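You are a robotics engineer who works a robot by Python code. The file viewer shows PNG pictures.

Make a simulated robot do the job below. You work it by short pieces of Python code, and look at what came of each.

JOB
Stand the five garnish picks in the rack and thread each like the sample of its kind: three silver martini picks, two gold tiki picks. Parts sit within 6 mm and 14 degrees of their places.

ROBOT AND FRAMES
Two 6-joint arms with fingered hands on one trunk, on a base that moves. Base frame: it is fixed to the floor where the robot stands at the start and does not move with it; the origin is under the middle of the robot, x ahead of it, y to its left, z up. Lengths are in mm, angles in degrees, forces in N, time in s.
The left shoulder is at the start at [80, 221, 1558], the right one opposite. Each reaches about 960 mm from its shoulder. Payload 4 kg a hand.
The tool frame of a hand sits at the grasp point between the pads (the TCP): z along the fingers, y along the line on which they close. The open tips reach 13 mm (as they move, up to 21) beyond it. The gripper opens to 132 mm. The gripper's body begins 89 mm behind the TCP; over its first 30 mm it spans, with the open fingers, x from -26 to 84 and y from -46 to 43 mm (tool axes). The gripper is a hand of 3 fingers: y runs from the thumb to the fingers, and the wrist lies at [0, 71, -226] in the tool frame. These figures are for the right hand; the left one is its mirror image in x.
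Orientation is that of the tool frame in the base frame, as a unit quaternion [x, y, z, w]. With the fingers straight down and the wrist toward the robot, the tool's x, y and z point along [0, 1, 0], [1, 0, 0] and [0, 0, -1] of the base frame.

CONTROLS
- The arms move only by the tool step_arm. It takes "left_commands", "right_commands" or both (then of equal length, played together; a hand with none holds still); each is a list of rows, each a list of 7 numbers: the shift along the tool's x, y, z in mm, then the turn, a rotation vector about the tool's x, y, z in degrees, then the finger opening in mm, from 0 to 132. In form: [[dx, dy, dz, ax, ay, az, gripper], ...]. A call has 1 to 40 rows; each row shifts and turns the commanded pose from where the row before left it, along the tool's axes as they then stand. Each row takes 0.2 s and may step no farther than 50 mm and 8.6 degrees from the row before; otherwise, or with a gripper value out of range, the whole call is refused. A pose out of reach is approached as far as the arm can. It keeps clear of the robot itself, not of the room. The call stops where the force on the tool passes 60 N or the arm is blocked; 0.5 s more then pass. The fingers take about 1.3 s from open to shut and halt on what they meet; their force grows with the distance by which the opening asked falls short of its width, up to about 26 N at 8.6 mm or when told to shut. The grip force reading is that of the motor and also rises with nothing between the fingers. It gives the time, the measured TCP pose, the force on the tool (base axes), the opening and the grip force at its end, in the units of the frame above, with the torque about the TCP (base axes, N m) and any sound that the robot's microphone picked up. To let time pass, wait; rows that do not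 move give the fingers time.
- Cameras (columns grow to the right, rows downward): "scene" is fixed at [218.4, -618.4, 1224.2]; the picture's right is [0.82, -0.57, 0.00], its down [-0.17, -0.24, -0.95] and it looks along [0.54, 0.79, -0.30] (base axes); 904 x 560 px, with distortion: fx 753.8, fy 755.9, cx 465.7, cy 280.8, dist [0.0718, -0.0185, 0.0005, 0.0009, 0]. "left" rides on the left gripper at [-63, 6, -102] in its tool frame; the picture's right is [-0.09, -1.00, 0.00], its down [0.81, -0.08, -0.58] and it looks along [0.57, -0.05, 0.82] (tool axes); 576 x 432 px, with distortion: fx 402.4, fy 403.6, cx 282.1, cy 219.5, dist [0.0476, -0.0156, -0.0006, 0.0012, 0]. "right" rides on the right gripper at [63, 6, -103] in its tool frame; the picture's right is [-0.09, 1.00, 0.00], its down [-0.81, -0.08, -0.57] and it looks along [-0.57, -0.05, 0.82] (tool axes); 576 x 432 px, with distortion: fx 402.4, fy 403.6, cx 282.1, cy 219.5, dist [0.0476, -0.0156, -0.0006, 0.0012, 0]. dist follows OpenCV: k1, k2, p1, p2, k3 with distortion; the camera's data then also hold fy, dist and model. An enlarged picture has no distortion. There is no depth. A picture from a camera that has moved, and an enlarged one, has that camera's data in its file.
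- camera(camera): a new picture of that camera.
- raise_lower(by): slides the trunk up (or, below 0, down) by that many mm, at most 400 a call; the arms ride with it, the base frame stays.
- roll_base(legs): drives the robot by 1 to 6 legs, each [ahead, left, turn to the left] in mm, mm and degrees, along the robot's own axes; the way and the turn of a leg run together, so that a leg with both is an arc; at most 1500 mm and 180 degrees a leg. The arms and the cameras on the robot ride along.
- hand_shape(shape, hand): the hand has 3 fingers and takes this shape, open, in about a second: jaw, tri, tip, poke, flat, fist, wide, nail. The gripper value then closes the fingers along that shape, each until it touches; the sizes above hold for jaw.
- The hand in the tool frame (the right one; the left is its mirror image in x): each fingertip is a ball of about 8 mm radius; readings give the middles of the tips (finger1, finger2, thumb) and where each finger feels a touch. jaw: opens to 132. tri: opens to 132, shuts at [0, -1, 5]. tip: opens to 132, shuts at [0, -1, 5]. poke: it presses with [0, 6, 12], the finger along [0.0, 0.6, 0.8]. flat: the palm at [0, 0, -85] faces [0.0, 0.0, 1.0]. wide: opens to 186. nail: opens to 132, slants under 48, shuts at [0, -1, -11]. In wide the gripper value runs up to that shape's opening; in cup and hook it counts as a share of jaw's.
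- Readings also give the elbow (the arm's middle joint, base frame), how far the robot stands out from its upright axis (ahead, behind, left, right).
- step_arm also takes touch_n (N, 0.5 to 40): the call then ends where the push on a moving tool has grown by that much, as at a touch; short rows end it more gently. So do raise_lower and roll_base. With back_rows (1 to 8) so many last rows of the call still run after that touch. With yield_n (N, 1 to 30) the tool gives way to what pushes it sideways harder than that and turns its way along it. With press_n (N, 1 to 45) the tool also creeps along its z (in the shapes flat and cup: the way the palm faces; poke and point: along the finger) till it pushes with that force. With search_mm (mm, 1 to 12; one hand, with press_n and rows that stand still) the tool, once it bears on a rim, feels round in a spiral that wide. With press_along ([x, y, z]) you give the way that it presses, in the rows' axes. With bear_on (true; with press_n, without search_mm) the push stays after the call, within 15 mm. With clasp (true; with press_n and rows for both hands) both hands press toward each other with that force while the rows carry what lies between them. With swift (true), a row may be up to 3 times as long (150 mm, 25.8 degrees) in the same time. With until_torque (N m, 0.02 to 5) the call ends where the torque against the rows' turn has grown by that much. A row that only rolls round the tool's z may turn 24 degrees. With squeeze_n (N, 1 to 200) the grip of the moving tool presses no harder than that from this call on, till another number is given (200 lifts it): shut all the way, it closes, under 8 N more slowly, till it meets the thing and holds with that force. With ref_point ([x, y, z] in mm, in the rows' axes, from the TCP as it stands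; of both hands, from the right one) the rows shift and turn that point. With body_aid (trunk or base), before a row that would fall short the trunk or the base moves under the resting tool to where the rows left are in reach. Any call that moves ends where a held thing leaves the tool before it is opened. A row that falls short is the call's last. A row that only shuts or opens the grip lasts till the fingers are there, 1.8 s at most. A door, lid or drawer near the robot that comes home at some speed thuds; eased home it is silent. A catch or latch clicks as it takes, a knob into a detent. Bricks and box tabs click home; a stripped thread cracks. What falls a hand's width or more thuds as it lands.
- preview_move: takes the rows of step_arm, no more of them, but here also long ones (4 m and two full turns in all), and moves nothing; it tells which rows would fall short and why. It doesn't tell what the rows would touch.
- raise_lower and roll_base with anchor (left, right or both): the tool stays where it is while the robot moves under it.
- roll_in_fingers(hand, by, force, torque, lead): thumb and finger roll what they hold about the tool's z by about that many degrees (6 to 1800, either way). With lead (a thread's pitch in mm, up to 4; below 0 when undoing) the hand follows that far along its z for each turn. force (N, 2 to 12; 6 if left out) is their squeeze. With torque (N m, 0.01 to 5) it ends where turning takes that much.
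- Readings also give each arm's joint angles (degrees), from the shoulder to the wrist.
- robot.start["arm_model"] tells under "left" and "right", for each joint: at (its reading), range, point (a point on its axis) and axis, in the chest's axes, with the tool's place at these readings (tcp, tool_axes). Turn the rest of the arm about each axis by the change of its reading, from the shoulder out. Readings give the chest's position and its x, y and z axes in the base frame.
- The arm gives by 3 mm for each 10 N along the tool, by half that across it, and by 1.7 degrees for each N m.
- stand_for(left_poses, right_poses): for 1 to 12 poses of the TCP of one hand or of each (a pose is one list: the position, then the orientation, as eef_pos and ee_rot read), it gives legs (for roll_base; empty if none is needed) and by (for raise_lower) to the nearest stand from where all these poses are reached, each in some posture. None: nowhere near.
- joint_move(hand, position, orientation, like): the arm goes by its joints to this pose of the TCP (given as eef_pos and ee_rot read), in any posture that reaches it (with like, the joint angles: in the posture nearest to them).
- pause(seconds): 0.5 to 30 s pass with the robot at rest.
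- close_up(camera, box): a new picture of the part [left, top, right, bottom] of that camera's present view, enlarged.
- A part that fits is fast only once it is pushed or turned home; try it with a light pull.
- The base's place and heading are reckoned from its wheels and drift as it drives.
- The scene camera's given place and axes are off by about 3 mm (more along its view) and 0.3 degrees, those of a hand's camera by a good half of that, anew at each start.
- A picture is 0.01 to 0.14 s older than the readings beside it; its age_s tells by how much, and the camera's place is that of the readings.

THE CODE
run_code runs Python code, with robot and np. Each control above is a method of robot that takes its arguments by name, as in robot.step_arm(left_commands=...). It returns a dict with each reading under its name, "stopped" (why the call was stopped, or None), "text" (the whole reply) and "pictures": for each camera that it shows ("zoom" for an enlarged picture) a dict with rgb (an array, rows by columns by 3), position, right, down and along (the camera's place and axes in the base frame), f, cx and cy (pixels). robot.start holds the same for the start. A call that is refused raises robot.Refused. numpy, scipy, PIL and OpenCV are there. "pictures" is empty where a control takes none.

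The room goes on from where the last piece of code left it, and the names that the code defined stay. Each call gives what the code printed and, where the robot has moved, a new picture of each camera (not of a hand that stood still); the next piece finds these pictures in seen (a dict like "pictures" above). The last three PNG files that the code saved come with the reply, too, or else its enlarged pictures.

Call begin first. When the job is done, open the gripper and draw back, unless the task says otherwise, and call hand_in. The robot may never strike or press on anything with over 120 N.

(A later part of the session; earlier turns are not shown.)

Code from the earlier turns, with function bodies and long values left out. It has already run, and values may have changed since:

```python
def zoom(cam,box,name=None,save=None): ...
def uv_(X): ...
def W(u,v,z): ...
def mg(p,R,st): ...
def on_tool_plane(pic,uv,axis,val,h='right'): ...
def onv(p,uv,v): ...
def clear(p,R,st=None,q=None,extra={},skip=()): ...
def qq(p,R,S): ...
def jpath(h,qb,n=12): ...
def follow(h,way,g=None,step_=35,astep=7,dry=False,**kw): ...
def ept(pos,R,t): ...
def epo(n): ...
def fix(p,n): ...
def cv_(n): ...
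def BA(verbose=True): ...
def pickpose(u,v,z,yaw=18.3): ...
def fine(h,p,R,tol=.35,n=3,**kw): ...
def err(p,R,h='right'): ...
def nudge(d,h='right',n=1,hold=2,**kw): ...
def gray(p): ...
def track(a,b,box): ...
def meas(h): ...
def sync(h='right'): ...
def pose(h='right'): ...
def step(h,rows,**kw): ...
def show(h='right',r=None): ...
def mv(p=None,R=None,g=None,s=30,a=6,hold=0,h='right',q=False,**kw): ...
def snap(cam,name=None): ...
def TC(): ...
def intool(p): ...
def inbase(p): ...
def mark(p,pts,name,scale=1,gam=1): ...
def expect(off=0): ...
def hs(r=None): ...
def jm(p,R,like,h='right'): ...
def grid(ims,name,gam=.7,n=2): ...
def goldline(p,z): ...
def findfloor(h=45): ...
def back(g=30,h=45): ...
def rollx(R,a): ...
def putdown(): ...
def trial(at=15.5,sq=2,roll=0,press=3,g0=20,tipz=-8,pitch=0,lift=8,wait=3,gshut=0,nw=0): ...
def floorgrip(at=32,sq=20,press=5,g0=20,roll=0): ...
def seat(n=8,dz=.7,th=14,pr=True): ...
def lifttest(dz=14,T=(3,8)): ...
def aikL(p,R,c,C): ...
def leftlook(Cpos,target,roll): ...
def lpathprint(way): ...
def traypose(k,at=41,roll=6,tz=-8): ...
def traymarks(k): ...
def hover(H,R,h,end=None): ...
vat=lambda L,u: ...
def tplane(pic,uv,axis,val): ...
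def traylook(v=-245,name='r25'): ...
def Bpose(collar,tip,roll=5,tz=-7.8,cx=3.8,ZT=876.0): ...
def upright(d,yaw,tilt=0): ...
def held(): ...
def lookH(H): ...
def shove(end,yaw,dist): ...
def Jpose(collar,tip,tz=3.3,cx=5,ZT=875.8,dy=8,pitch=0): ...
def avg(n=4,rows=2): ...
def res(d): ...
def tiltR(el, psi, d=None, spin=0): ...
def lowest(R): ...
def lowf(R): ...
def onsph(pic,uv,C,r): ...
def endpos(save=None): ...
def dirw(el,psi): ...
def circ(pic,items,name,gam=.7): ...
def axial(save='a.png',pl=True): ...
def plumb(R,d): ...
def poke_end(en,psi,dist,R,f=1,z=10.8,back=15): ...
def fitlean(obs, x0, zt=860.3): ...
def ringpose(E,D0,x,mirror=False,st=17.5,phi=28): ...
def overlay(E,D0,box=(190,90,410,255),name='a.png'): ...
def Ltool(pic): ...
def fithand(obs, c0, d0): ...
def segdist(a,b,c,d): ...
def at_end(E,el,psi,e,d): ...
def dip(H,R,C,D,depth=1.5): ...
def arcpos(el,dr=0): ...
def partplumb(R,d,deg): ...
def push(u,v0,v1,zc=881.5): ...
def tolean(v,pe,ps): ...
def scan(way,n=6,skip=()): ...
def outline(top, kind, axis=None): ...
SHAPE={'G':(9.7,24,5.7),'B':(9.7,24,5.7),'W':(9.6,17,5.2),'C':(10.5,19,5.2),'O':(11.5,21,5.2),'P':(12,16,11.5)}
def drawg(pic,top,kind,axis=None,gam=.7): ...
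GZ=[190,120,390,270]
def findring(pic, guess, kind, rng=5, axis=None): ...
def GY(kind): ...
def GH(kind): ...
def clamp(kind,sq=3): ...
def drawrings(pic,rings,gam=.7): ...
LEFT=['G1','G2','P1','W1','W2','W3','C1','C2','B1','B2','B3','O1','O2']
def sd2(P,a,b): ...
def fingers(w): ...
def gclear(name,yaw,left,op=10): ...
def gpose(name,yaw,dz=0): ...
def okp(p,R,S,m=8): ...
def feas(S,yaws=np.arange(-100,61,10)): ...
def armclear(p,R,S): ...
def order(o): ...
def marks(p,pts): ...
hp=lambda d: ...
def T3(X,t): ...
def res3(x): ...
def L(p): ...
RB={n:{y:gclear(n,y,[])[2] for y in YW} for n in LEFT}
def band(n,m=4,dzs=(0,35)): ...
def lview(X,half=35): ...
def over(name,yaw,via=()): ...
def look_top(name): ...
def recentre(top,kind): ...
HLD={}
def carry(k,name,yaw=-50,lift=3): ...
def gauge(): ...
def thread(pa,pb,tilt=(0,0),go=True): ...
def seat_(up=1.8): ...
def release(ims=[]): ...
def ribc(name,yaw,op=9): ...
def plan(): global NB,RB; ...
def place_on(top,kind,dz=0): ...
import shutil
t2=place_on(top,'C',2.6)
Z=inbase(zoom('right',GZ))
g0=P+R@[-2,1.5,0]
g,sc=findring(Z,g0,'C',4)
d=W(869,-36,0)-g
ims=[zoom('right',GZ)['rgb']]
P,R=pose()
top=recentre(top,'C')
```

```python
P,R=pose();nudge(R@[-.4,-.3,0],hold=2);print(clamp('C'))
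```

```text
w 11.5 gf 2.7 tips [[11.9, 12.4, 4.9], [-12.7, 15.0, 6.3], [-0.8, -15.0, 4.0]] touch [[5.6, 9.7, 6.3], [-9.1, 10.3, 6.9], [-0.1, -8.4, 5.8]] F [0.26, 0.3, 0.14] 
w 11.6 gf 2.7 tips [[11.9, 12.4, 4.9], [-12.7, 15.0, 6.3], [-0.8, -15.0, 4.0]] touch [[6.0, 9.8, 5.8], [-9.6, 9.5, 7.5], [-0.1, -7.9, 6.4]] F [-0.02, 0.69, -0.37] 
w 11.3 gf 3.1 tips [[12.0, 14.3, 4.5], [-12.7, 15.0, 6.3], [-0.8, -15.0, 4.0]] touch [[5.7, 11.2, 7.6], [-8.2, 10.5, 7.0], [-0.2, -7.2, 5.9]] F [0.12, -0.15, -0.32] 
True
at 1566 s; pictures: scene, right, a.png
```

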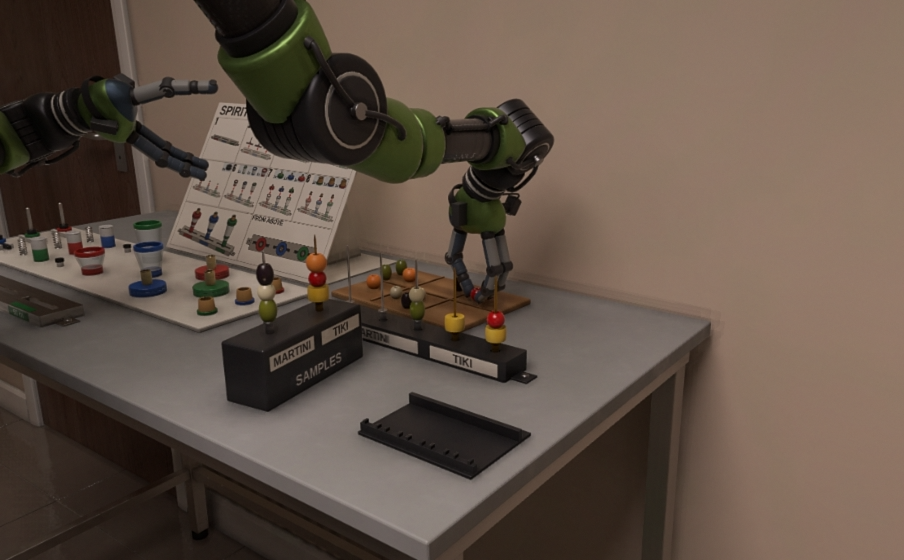

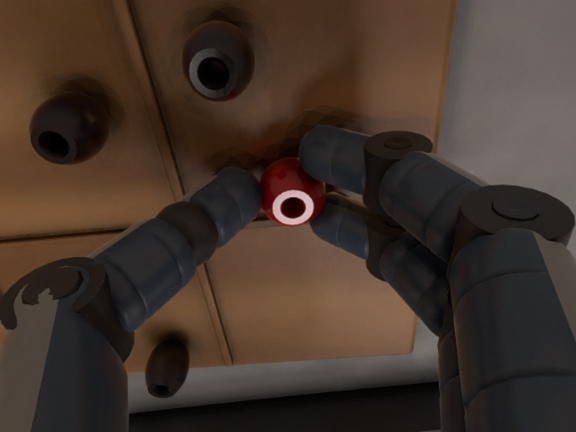

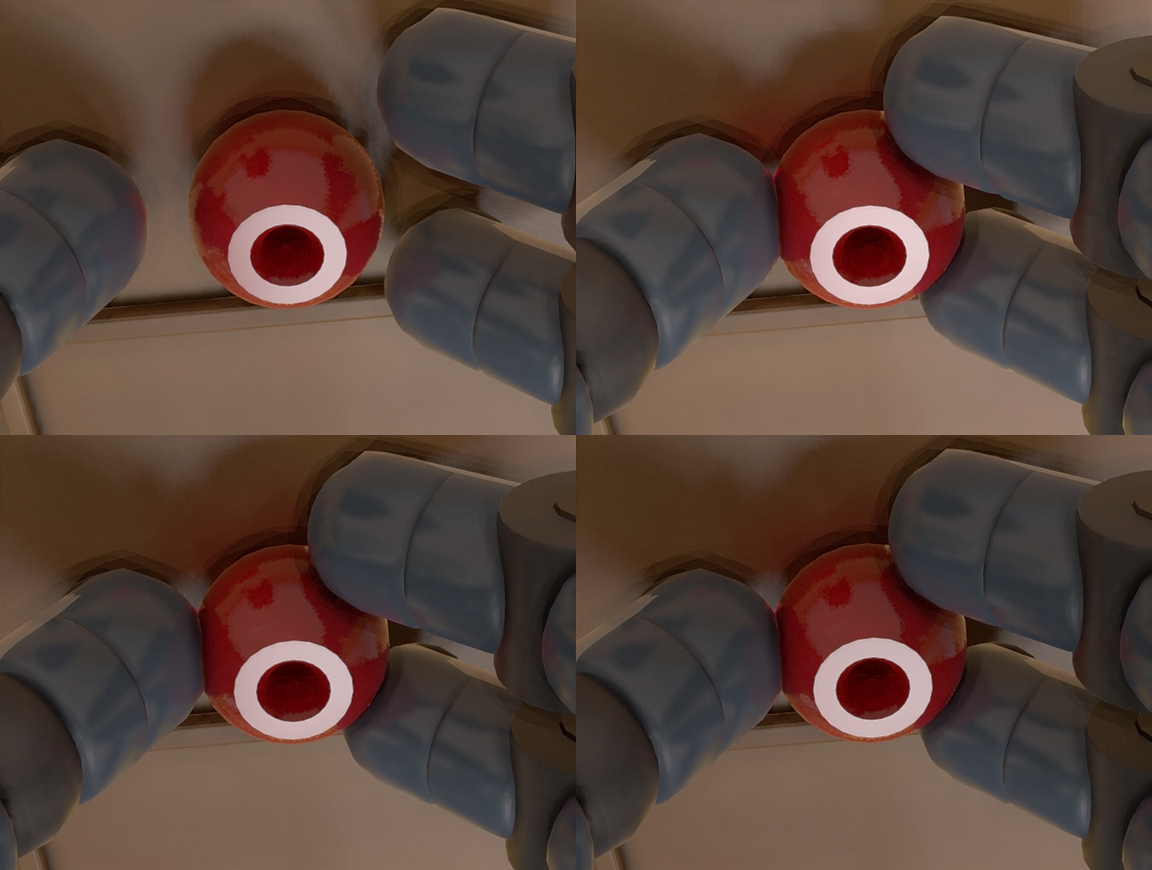

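```python
carry(4,'C1',yaw=-52)
```

```text
in tool [-0.2  3.  -4.2] 1.5
[868. -35. 944.] (28, 'board', 1) margin 23
[ 868.  -35. 1029.] (51, 'sampM', 20) margin 25
[ 700. -123. 1029.] (45, 'sampM', 20) margin 21
t 1573.6 uvz [ 700.39 -122.65 1028.21] read- [ 0.48  0.6  -0.71] 0.1deg F [-0.7, -0.4, -0.7] w 11.3 gf 3.1 J [ 13.   2. 121.  30. -94. 140.]  []
w 11.3 gf 3.2 tips [[12.0, 14.3, 4.5], [-12.7, 15.0, 6.3], [-0.8, -15.0, 4.0]] touch [[6.3, 10.7, 7.3], [-9.0, 10.2, 7.4], [-0.8, -8.2, 5.5]] F [0.17, 0.01, -0.31] 
ring px [294.5 306.1] tip px [289.8 127.8]
ring px [439.3 188.2] tip px [129. 234.]
top in tool [-1.   3.8 -3.9] [1.1 1.1] 1.29 1.01
at 1575 s; pictures: scene, right, a.png
```

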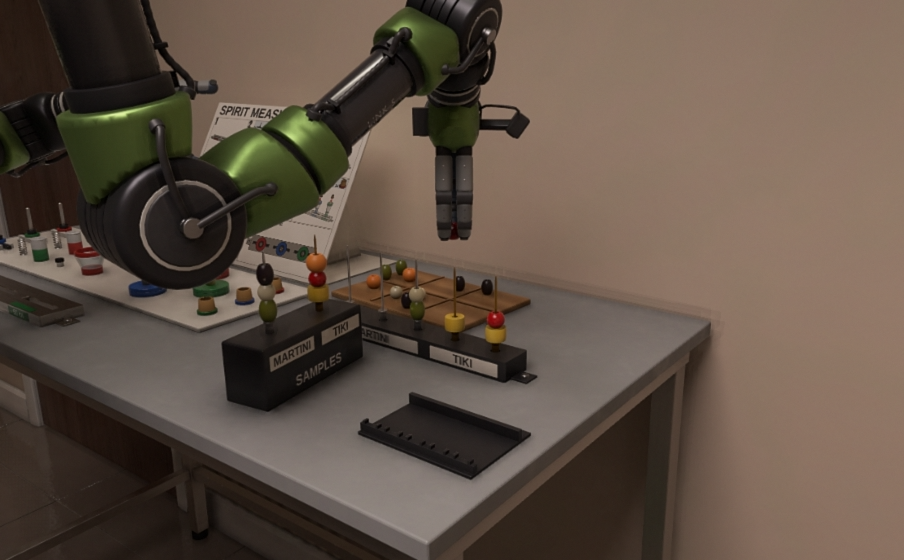

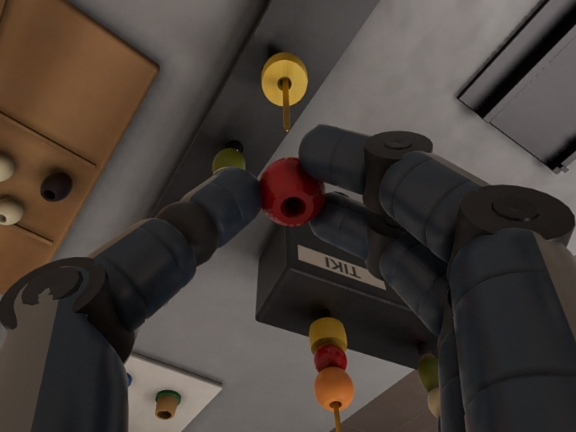

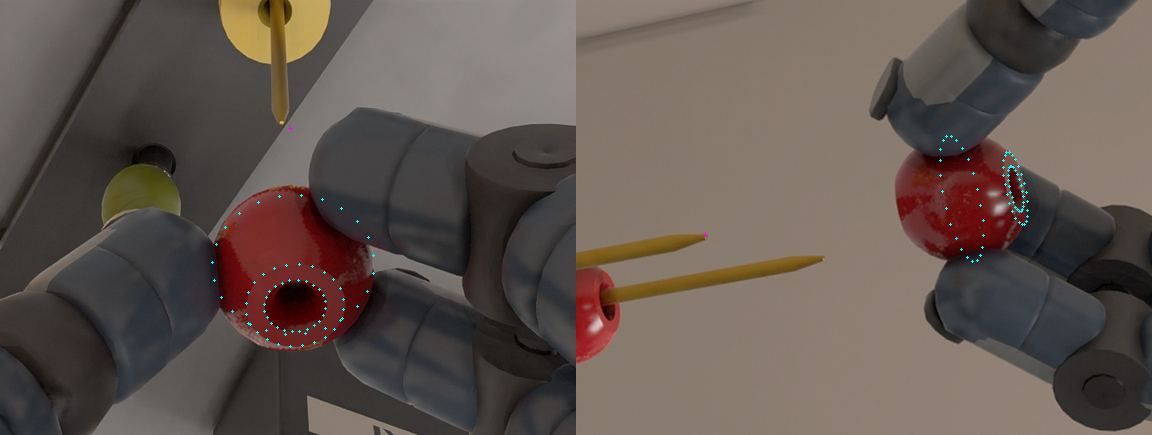

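```python
thread((282,123),(130,237))
```

```text
point [ 698.  -124.9  978.9] [1. 1.] shift [  1.3  -0.6 -53.2] gap 35.4
w 11.3 gf 2.8 tips [[12.0, 14.3, 4.5], [-12.7, 15.0, 6.3], [-0.8, -15.0, 4.0]] touch [[6.1, 10.7, 7.7], [-8.9, 9.6, 6.9], [0.6, -8.0, 6.3]] F [-0.27, 0.02, -0.3] 
w 11.2 gf 3.2 tips [[12.0, 14.3, 4.5], [-12.7, 15.0, 6.3], [-0.8, -15.0, 4.0]] touch [[6.0, 11.3, 6.9], [-8.6, 9.3, 7.1], [0.1, -8.5, 6.5]] F [-0.09, -0.2, 0.26] 
t 1581.4 uvz [ 701.34 -123.33  966.24] read- [ 0.34 -0.37  0.06] 0.2deg F [-0.09, -0.2, 0.26] w 11.2 gf 3.2 J [ 13.  -1. 114.  30. -85. 135.]  []
at 1581 s; pictures: scene, right, a.png
```

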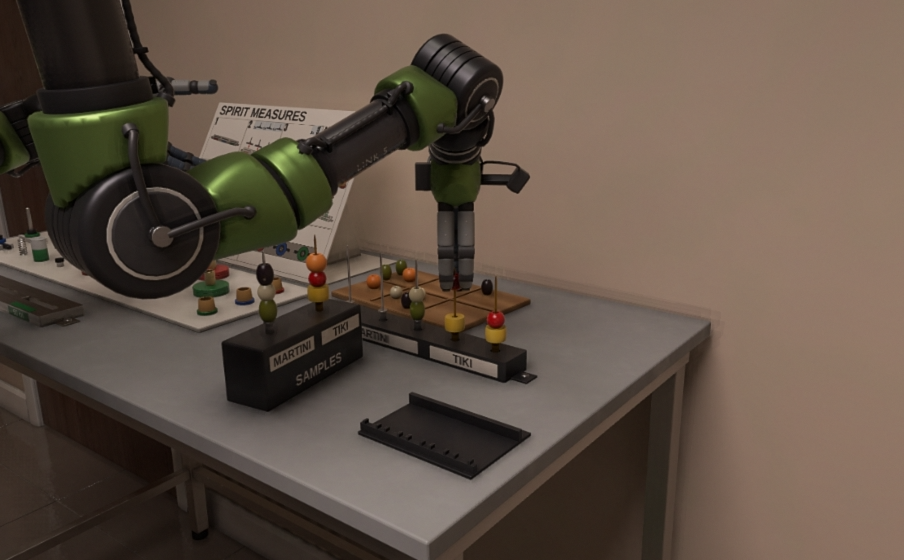

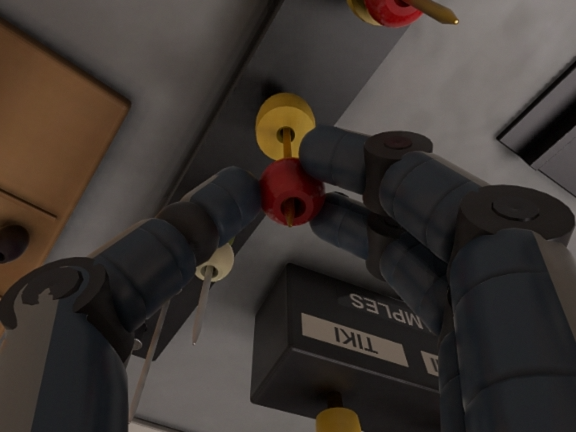

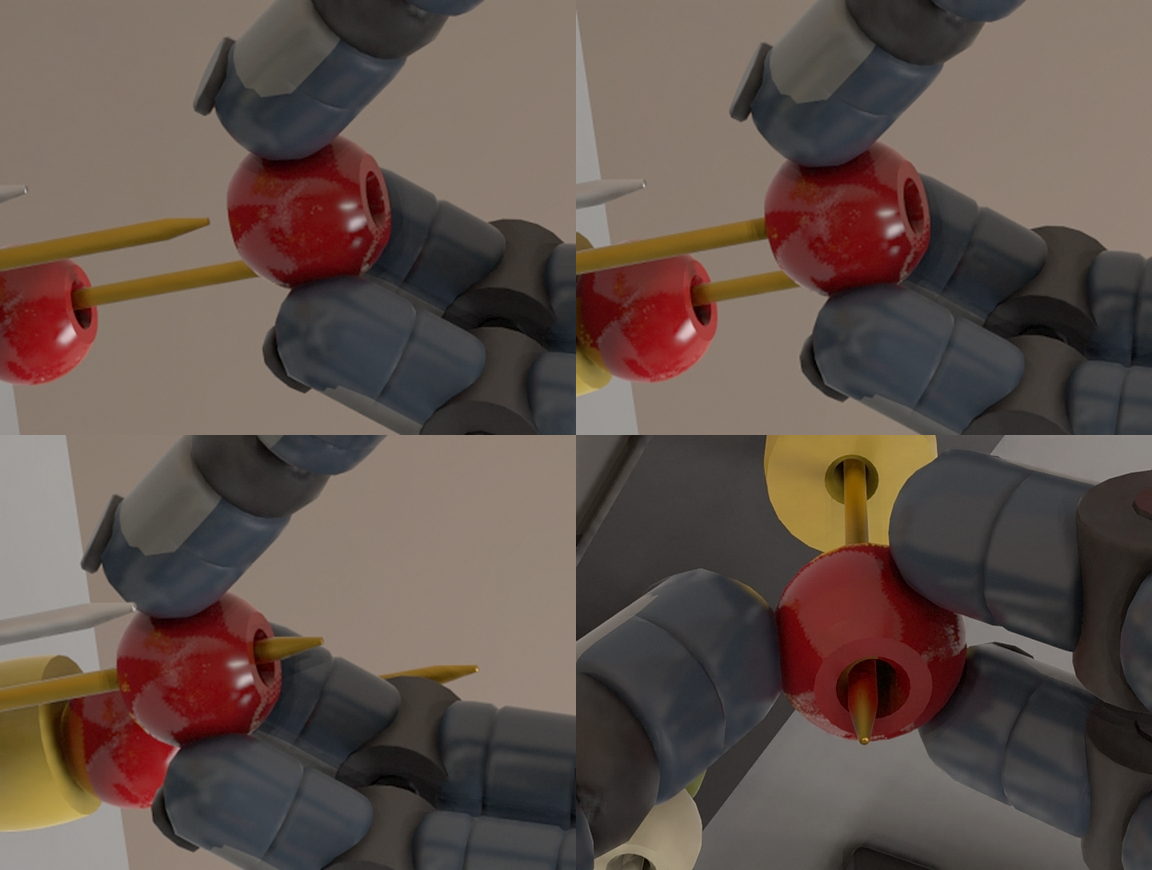

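```python
P,R=pose();nudge(R@[0,-.6,0],hold=1)
if seat_():
    shutil.copy('a.png','b.png');name='O2';print(gclear(name,-30,LEFT));top=over(name,-30)
```

```text
[ 702. -123.  932.] (14, 'st5', 0) margin 31
w 11.2 gf 3.2 tips [[12.0, 14.3, 4.5], [-12.7, 15.0, 6.3], [-0.8, -15.0, 4.0]] touch [[5.8, 10.5, 7.3], [-9.4, 10.3, 7.0], [-0.7, -7.2, 6.4]] F [-0.14, 0.25, -0.4] 
w 22.2 gf 0.0 tips [[12.3, 20.0, 6.5], [-12.5, 19.7, 5.7], [-0.1, -21.8, 4.5]] touch None F [0.04, 0.04, -0.09] 
t 1588.8 uvz [ 701.47 -122.52 1029.52] read- [-0.56  0.88 -0.72] 0.0deg F [-0.56, 0.04, -0.01] w 22.2 gf 0.2 J [ 13.   3. 121.  29. -95. 141.]  []
{1: 0, 2: 0, 3: 40.0, 4: 33.8, 5: 33.8} ['G1', 'G2', 'W2', 'W3', 'B1', 'B2', 'B3', 'O1', 'O2']
(np.float64(10.49136469214774), 'W2', np.float64(17.428946017205828))
[ 830.  136. 1030.] (32, 'sampM', 20) margin 22
[830. 136. 918.] (35, 'mat', 7) margin 31
t 1593.5 uvz [830.85 135.76 917.26] read- [ 0.78  0.29 -0.36] 0.2deg F [0.4, -0.1, -0.4] w 28.0 gf 0.0 J [-17.  24.  72.  27. -67. 135.]  []
O2 top [830.7  135.17 891.7 ] 1.02
at 1594 s; pictures: scene, right, b.png, a.png
```

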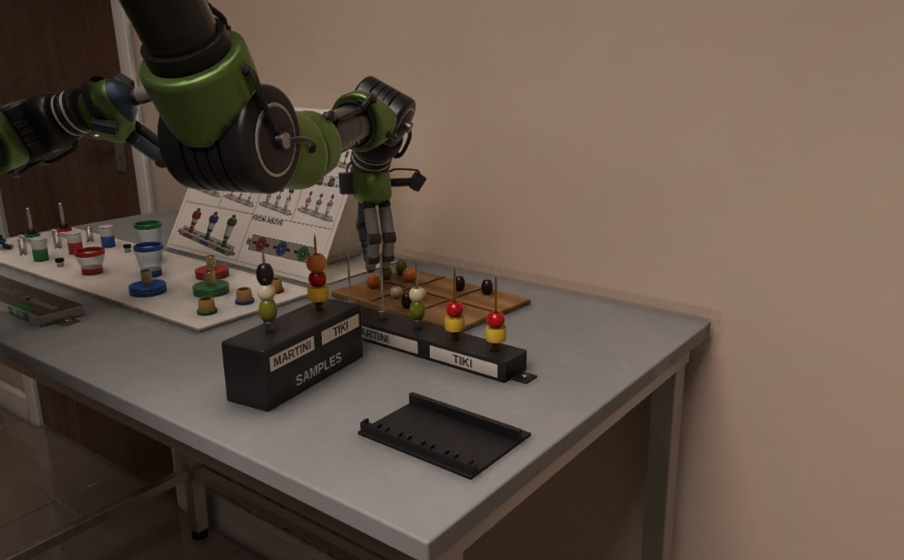

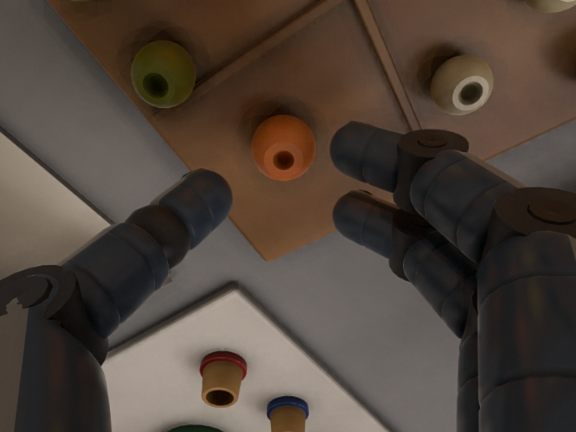

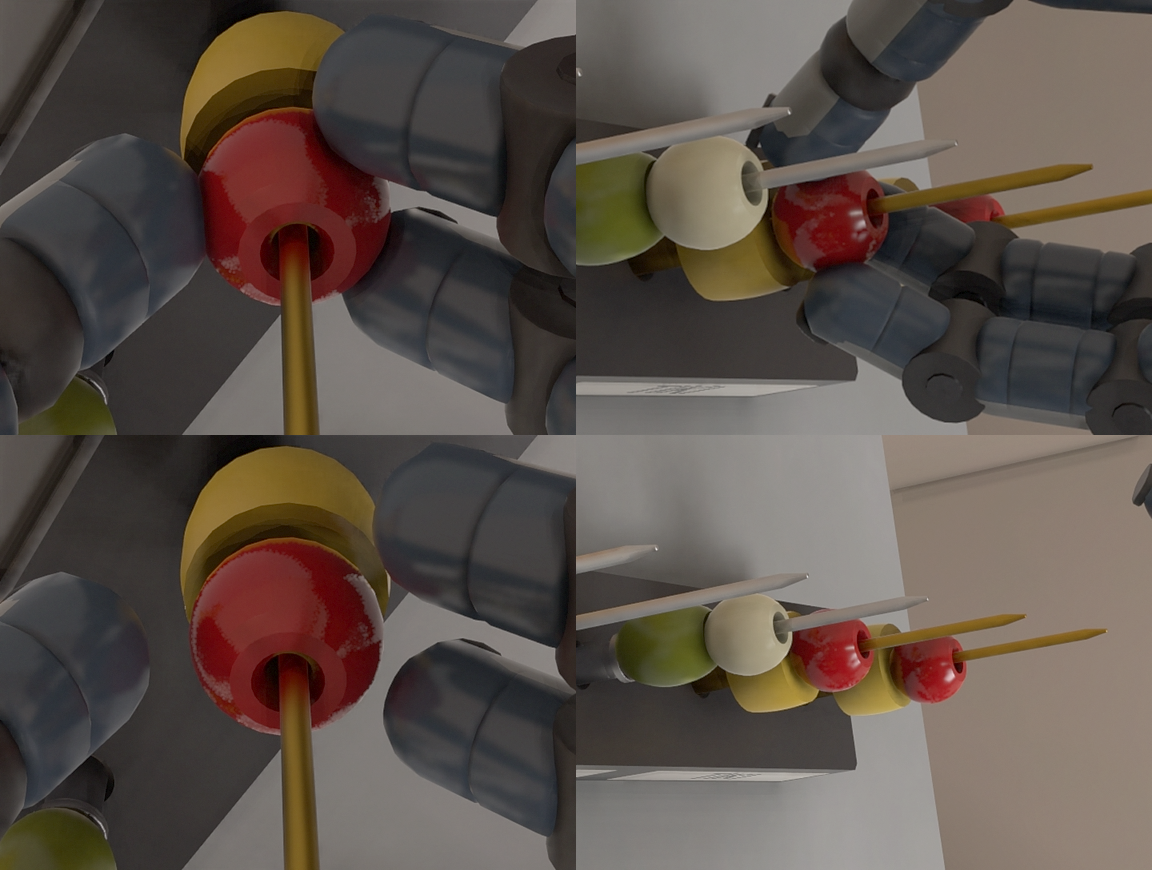

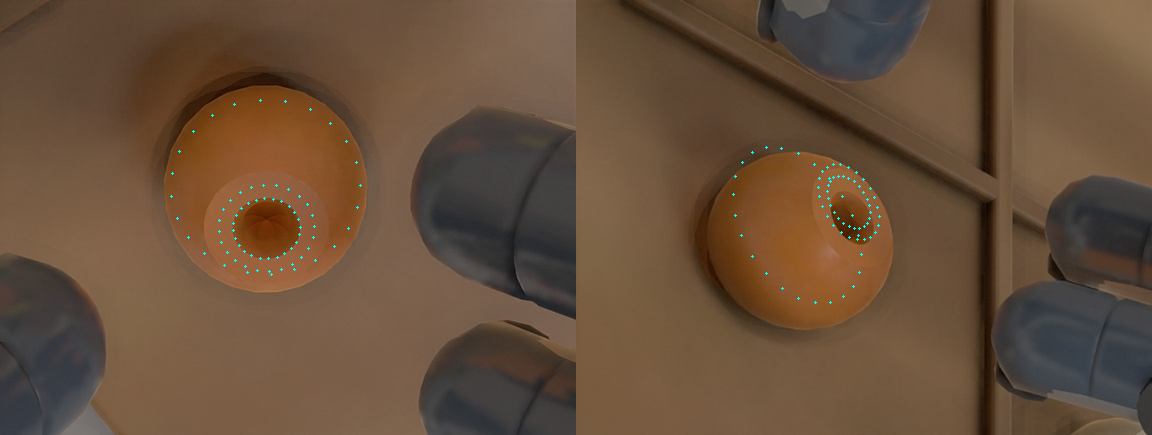

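```python
SHAPE['O']=(11.8,20,6.8)
t2=place_on(top,'O',.6);show()
if t2 is not None: print(clamp('O'))
```

```text
recentre [-0.2 -0.8 -0. ] 1.22
recentre [-0.5 -0.6 -0. ] 1.19
t 1599.5 uvz [831.63 138.12 886.1 ] read- [-0.28 -0.08  0.  ] 0.1deg F [0.23, -0.1, -0.22] w 28.0 gf 0.1 J [-17.  24.  67.  28. -62. 132.]  []
w 13.8 gf 3.1 tips [[11.7, 16.7, 5.1], [-12.0, 16.6, 7.0], [-0.3, -16.3, 4.7]] touch [[7.3, 10.0, 6.6], [-8.6, 11.5, 7.2], [-0.2, -10.0, 5.9]] F [-0.08, 0.23, 0.37] 
w 13.8 gf 3.4 tips [[11.7, 16.7, 5.1], [-12.0, 16.6, 7.0], [-0.3, -16.3, 4.7]] touch [[6.4, 10.0, 7.1], [-9.5, 11.3, 7.0], [0.0, -10.4, 5.8]] F [0.22, -0.43, 0.33] 
w 13.8 gf 3.6 tips [[11.7, 16.7, 5.1], [-12.0, 16.6, 7.0], [-0.3, -16.3, 4.7]] touch [[7.4, 10.2, 5.5], [-9.0, 11.3, 7.3], [-1.2, -9.7, 6.2]] F [-0.04, 0.18, 0.0] 
True
at 1605 s; pictures: scene, right, a.png
```

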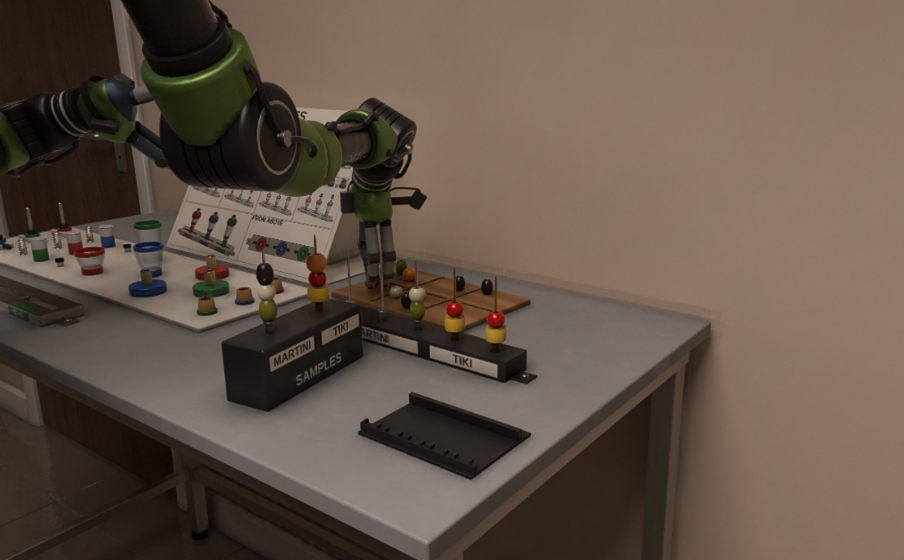

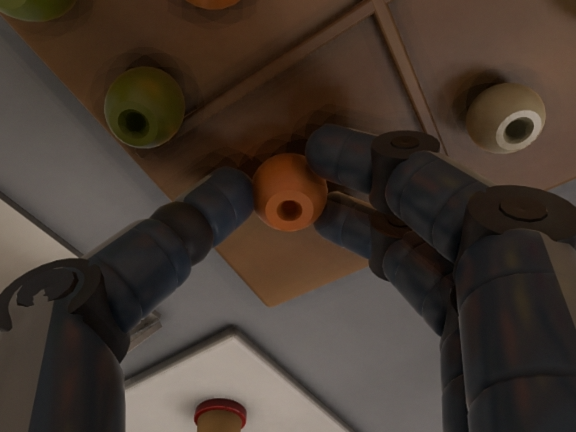

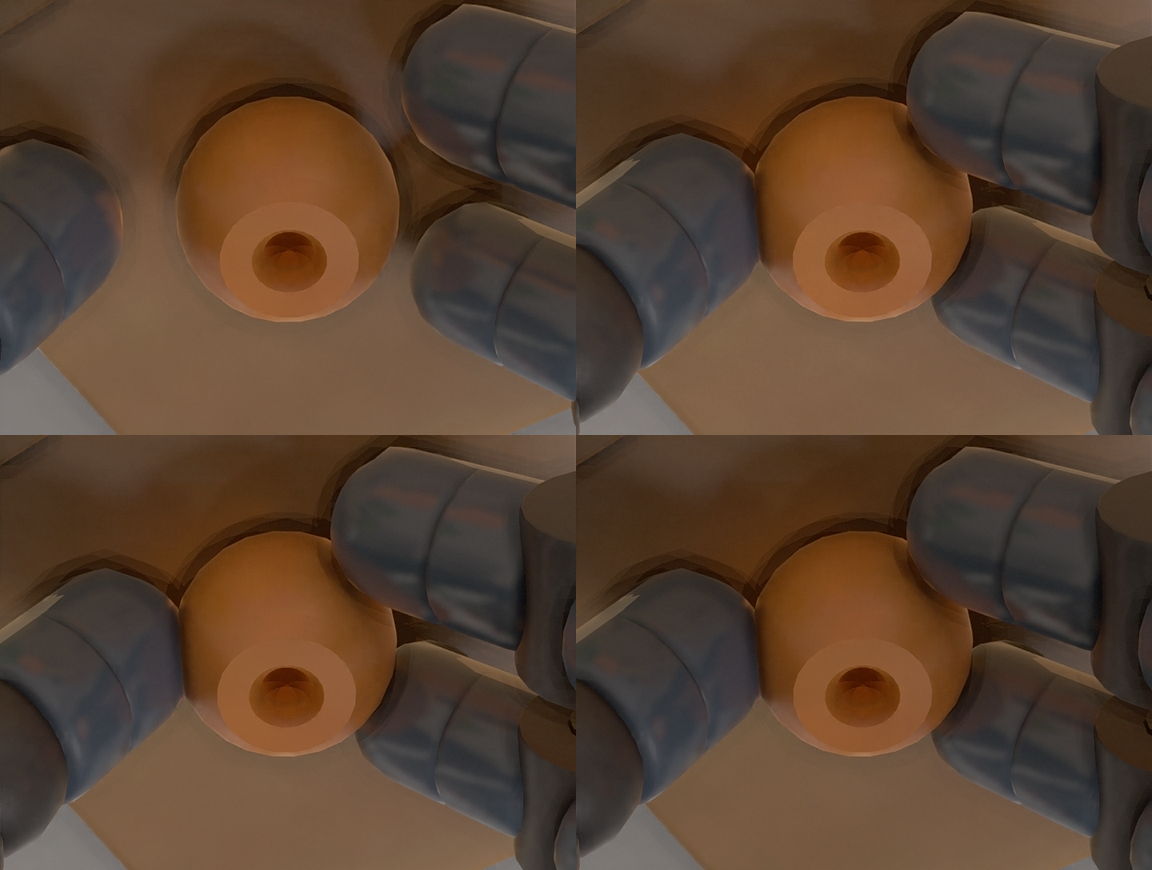

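```python
carry(5,'O2',yaw=-52)
```

```text
in tool [ 0.2  1.9 -6.1] 1.23
[832. 138. 944.] (27, 'mat', 7) margin 36
[ 832.  138. 1029.] (38, 'sampM', 20) margin 8
[ 700. -184. 1029.] (32, 'sampM', 20) margin 12
t 1614.3 uvz [ 699.81 -184.11 1028.46] read- [ 0.71  0.2  -0.56] 0.1deg F [-0.5, 0.5, 0.6] w 13.8 gf 2.7 J [ 22.   5. 118.  34. -98. 133.]  []
w 13.8 gf 3.4 tips [[11.7, 16.7, 5.1], [-12.0, 16.6, 7.0], [-0.3, -16.3, 4.7]] touch [[6.9, 10.0, 7.1], [-8.6, 11.1, 7.3], [-0.8, -11.0, 5.7]] F [0.07, 0.27, -0.04] 
ring px [286.8 313.7] tip px [281.1 128.5]
ring px [447.2 203.3] tip px [119.3 232.9]
top in tool [-2.1  3.7 -4.8] [2.2 2.2] 1.21 0.59
at 1615 s; pictures: scene, right, a.png
```

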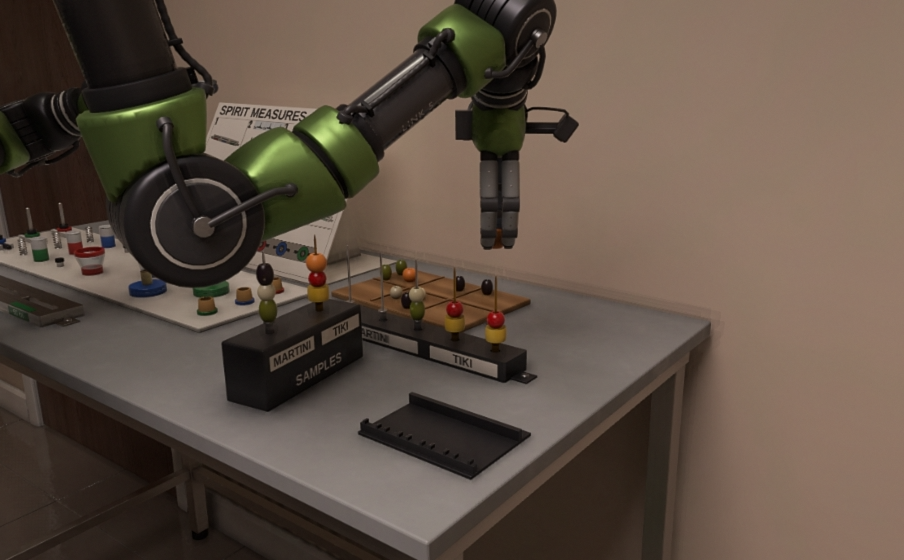

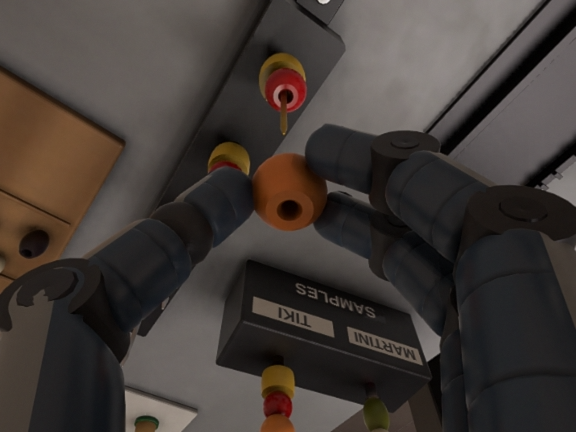

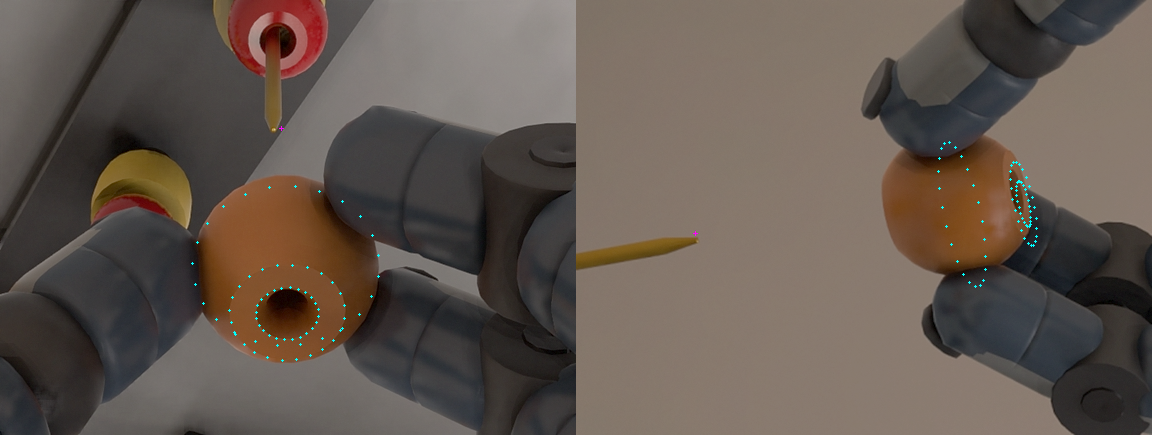

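```python
HLD['gb']=np.array([441.5,193]);thread((274,130),(122,240))
```

```text
point [ 697.9 -184.5  979.1] [1.1 1.1] shift [  1.4   0.2 -53.8] gap 33.8
w 13.8 gf 3.4 tips [[11.7, 16.7, 5.1], [-12.0, 16.6, 7.0], [-0.3, -16.3, 4.7]] touch [[7.0, 9.9, 6.4], [-9.2, 11.0, 7.5], [-0.7, -9.9, 6.8]] F [-0.13, 0.05, -0.21] 
w 13.8 gf 3.1 tips [[11.7, 16.7, 5.1], [-12.0, 16.6, 7.0], [-0.3, -16.3, 4.7]] touch [[6.4, 10.3, 7.3], [-8.9, 11.1, 6.8], [-0.8, -9.7, 5.9]] F [-0.09, -0.03, -0.13] 
t 1622.0 uvz [ 700.64 -183.95  965.57] read- [-1.13  0.81  0.23] 0.1deg F [-0.09, -0.03, -0.13] w 13.8 gf 3.1 J [ 22.   1. 111.  34. -89. 128.]  []
at 1622 s; pictures: scene, right, a.png
```

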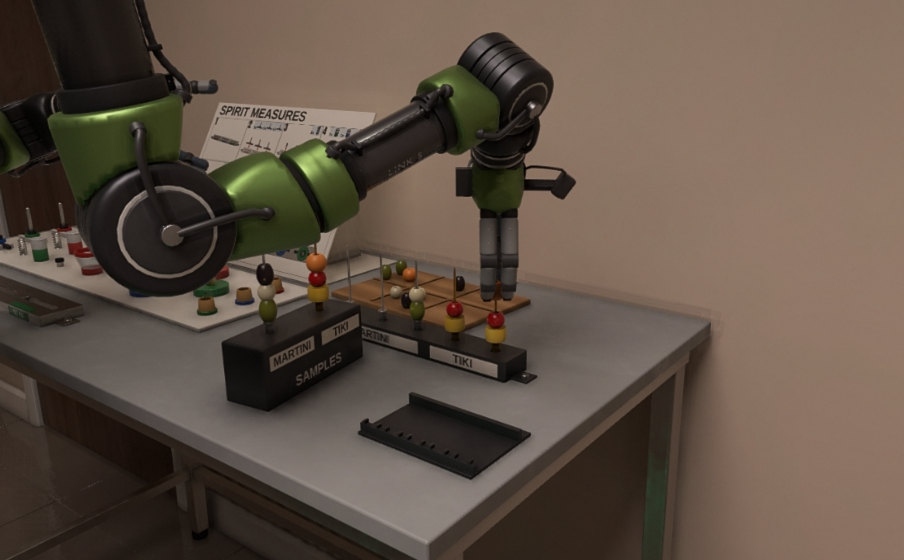

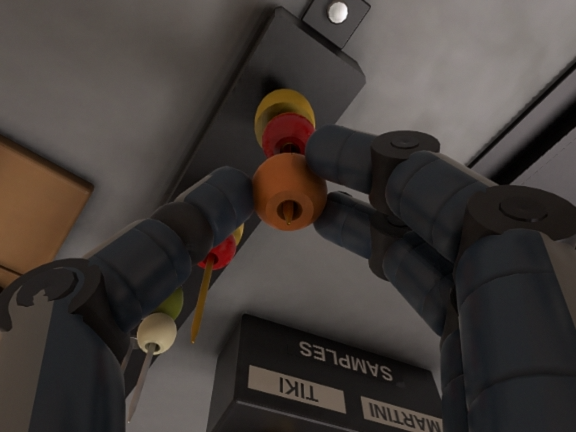

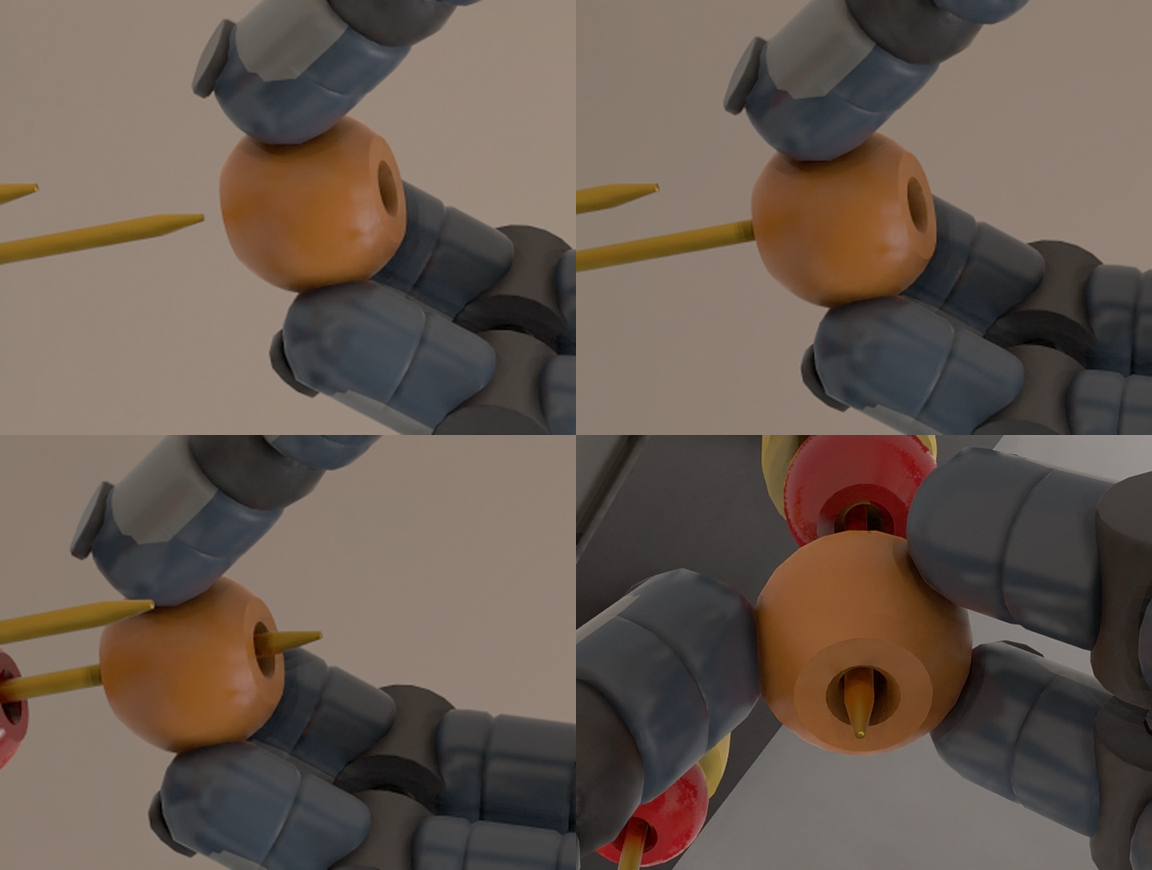

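```python
if seat_():
    print(plan())
    for n in ('G1','G2','O1','B3'): print(n,[(y,round(float(gclear(n,y,LEFT)[0]),1),gclear(n,y,LEFT)[1],round(float(RB[n][y]))) for y in band(n)])
```

```text
[ 701. -184.  952.] (23, 'st5', 0) margin 27
w 13.8 gf 2.9 tips [[11.7, 16.7, 5.1], [-12.0, 16.6, 7.0], [-0.3, -16.3, 4.7]] touch [[8.0, 9.6, 7.1], [-8.7, 11.5, 7.1], [-1.0, -9.9, 6.0]] F [-0.09, 0.05, -0.12] 
w 26.4 gf 0.1 tips [[12.0, 21.3, 4.8], [-12.6, 20.4, 5.4], [-0.2, -22.5, 3.6]] touch None F [-0.02, 0.08, 0.08] 
t 1627.7 uvz [ 700.17 -183.45 1029.56] read- [-0.79  0.56 -0.66] 0.0deg F [-0.02, -0.11, 0.06] w 26.0 gf 0.1 J [ 22.   5. 118.  34. -98. 134.]  []
{1: 0, 2: 0, 3: 40.0, 4: 33.8, 5: 53.8} ['G1', 'G2', 'W2', 'W3', 'B1', 'B2', 'B3', 'O1']
(('G2', -45, 5.9, 6.9), ('B3', -5, 11.5, 4.3), ('W3', -40, 14.8, 11.5), ('B1', -70, 18.3, 1.8), ('O1', 5, 6.0, 4.5), ('G1', -40, 20.0, 26.2), ('W2', -60, 20.0, 4.0), ('B2', -50, 20.0, 7.6))
G1 [(-60, -10.2, 'G2', 24), (-55, -8.1, 'G2', 24), (-50, -6.7, 'O1', 25), (-45, -6.2, 'O1', 25), (-40, -5.3, 'O1', 26), (-35, -3.8, 'O1', 27), (-30, -1.9, 'O1', 28), (-25, -3.6, 'O1', 29)]
G2 [(-55, 3.9, 'G1', 3), (-50, 6.2, 'G1', 5), (-45, 5.9, 'O1', 7), (-40, 4.2, 'O1', 7), (-35, 2.6, 'O1', 6), (-30, 0.6, 'O1', 6), (-25, -1.3, 'O1', 5), (-20, -2.9, 'O1', 4), (-15, -4.3, 'O1', 3), (-10, -5.9, 'O1', 2), (-5, -7.0, 'O1', 1), (0, -7.4, 'O1', 0), (5, -7.2, 'O1', 1), (10, -6.3, 'O1', 3)]
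O1 [(-60, 3.9, 'G1', 4), (-55, 1.3, 'G1', 5), (-50, -1.1, 'G1', 4), (-45, -3.2, 'G1', 4), (-40, -5.0, 'G1', 3), (-35, -6.2, 'G1', 3), (-30, -6.7, 'G1', 3), (-25, -6.3, 'G1', 3), (-20, -5.2, 'G1', 4), (-15, -3.5, 'G1', 4), (-10, -1.3, 'G1', 5), (-5, 1.0, 'G1', 6), (0, -0.4, 'G2', 5), (5, -2.7, 'G2', 5)]
B3 [(-65, -1.0, 'W3', 4), (-60, 0.2, 'W3', 3), (-55, 1.8, 'W3', 2), (-50, 3.5, 'W3', 2), (-45, 5.4, 'W3', 1), (-40, 7.3, 'W3', 1), (-35, 7.0, 'W2', 1), (-30, 6.8, 'W2', 1), (-25, 7.0, 'W2', 1), (-20, 7.6, 'W2', 2), (-15, 8.6, 'W2', 3), (-10, 10.0, 'W2', 3), (-5, 11.5, 'W2', 4), (0, 13.2, 'W2', 4), (5, 15.0, 'W2', 3), (10, 15.3, 'W3', 2), (15, 13.4, 'W3', 2), (20, 11.6, 'W3', 1), (25, 9.8, 'W3', 1), (30, 8.1, 'W3', 1)]
at 1628 s; pictures: scene, right, a.png
```

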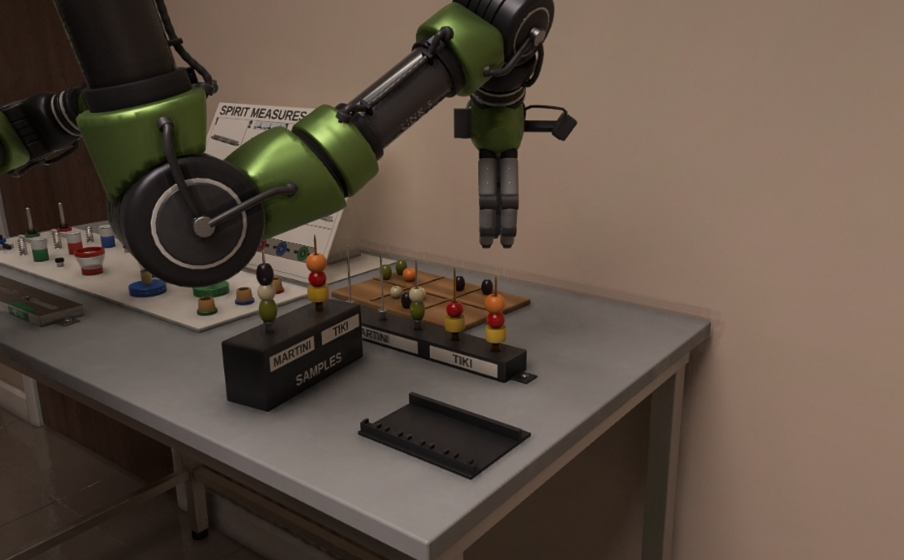

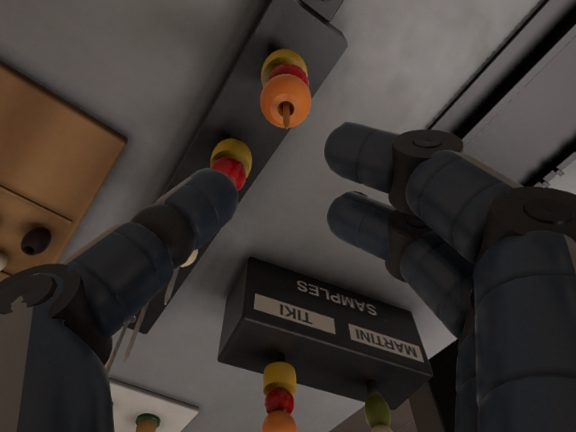

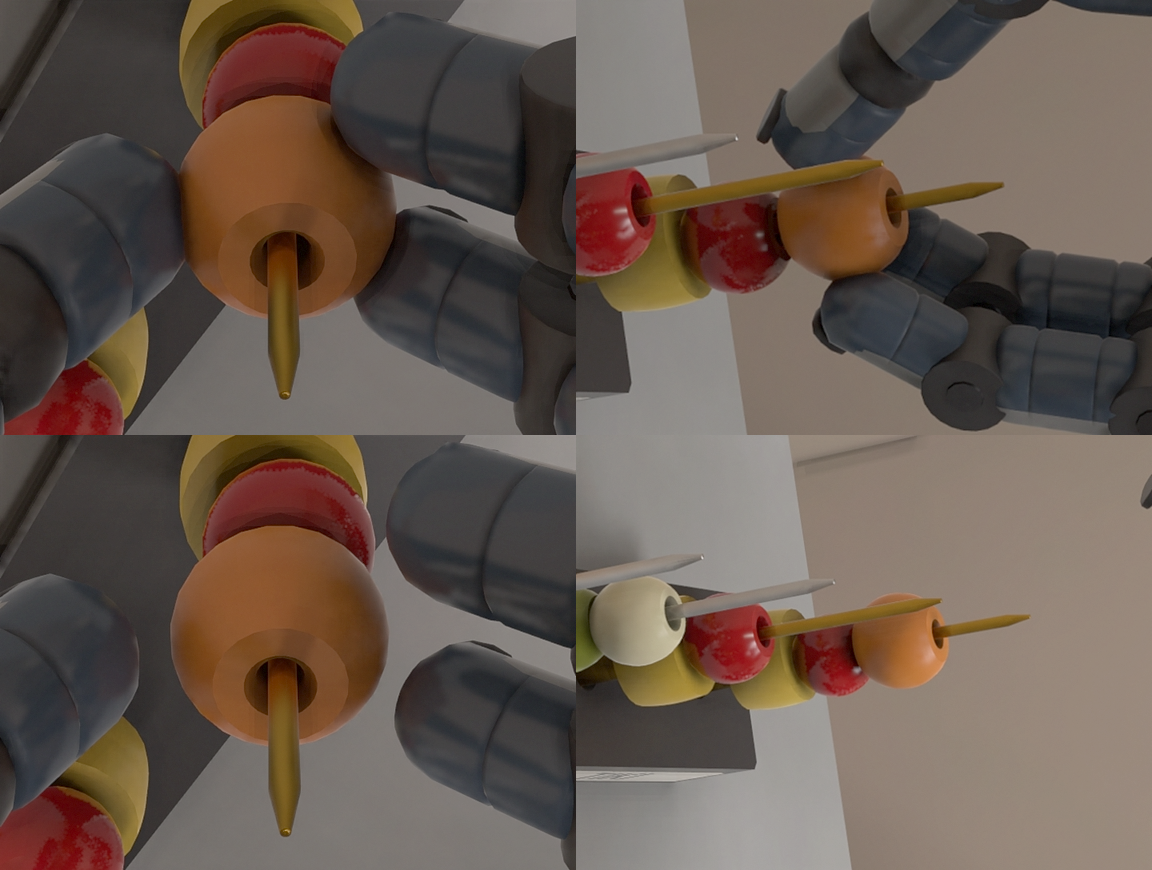

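```python
name='G2';top=over(name,-47)
```

```text
[ 876.  152. 1030.] (33, 'sampM', 20) margin 15
[876. 152. 919.] (29, 'mat', 7) margin 15
t 1633.6 uvz [877.2  151.99 918.18] read- [ 1.58  0.19 -0.78] 0.1deg F [0.0, -0.5, 0.3] w 26.0 gf 0.1 J [-19.  31.  62.  17. -56. 152.]  []
G2 top [874.65 150.71 896.  ] 1.29
at 1635 s; pictures: scene, right, a.png
```

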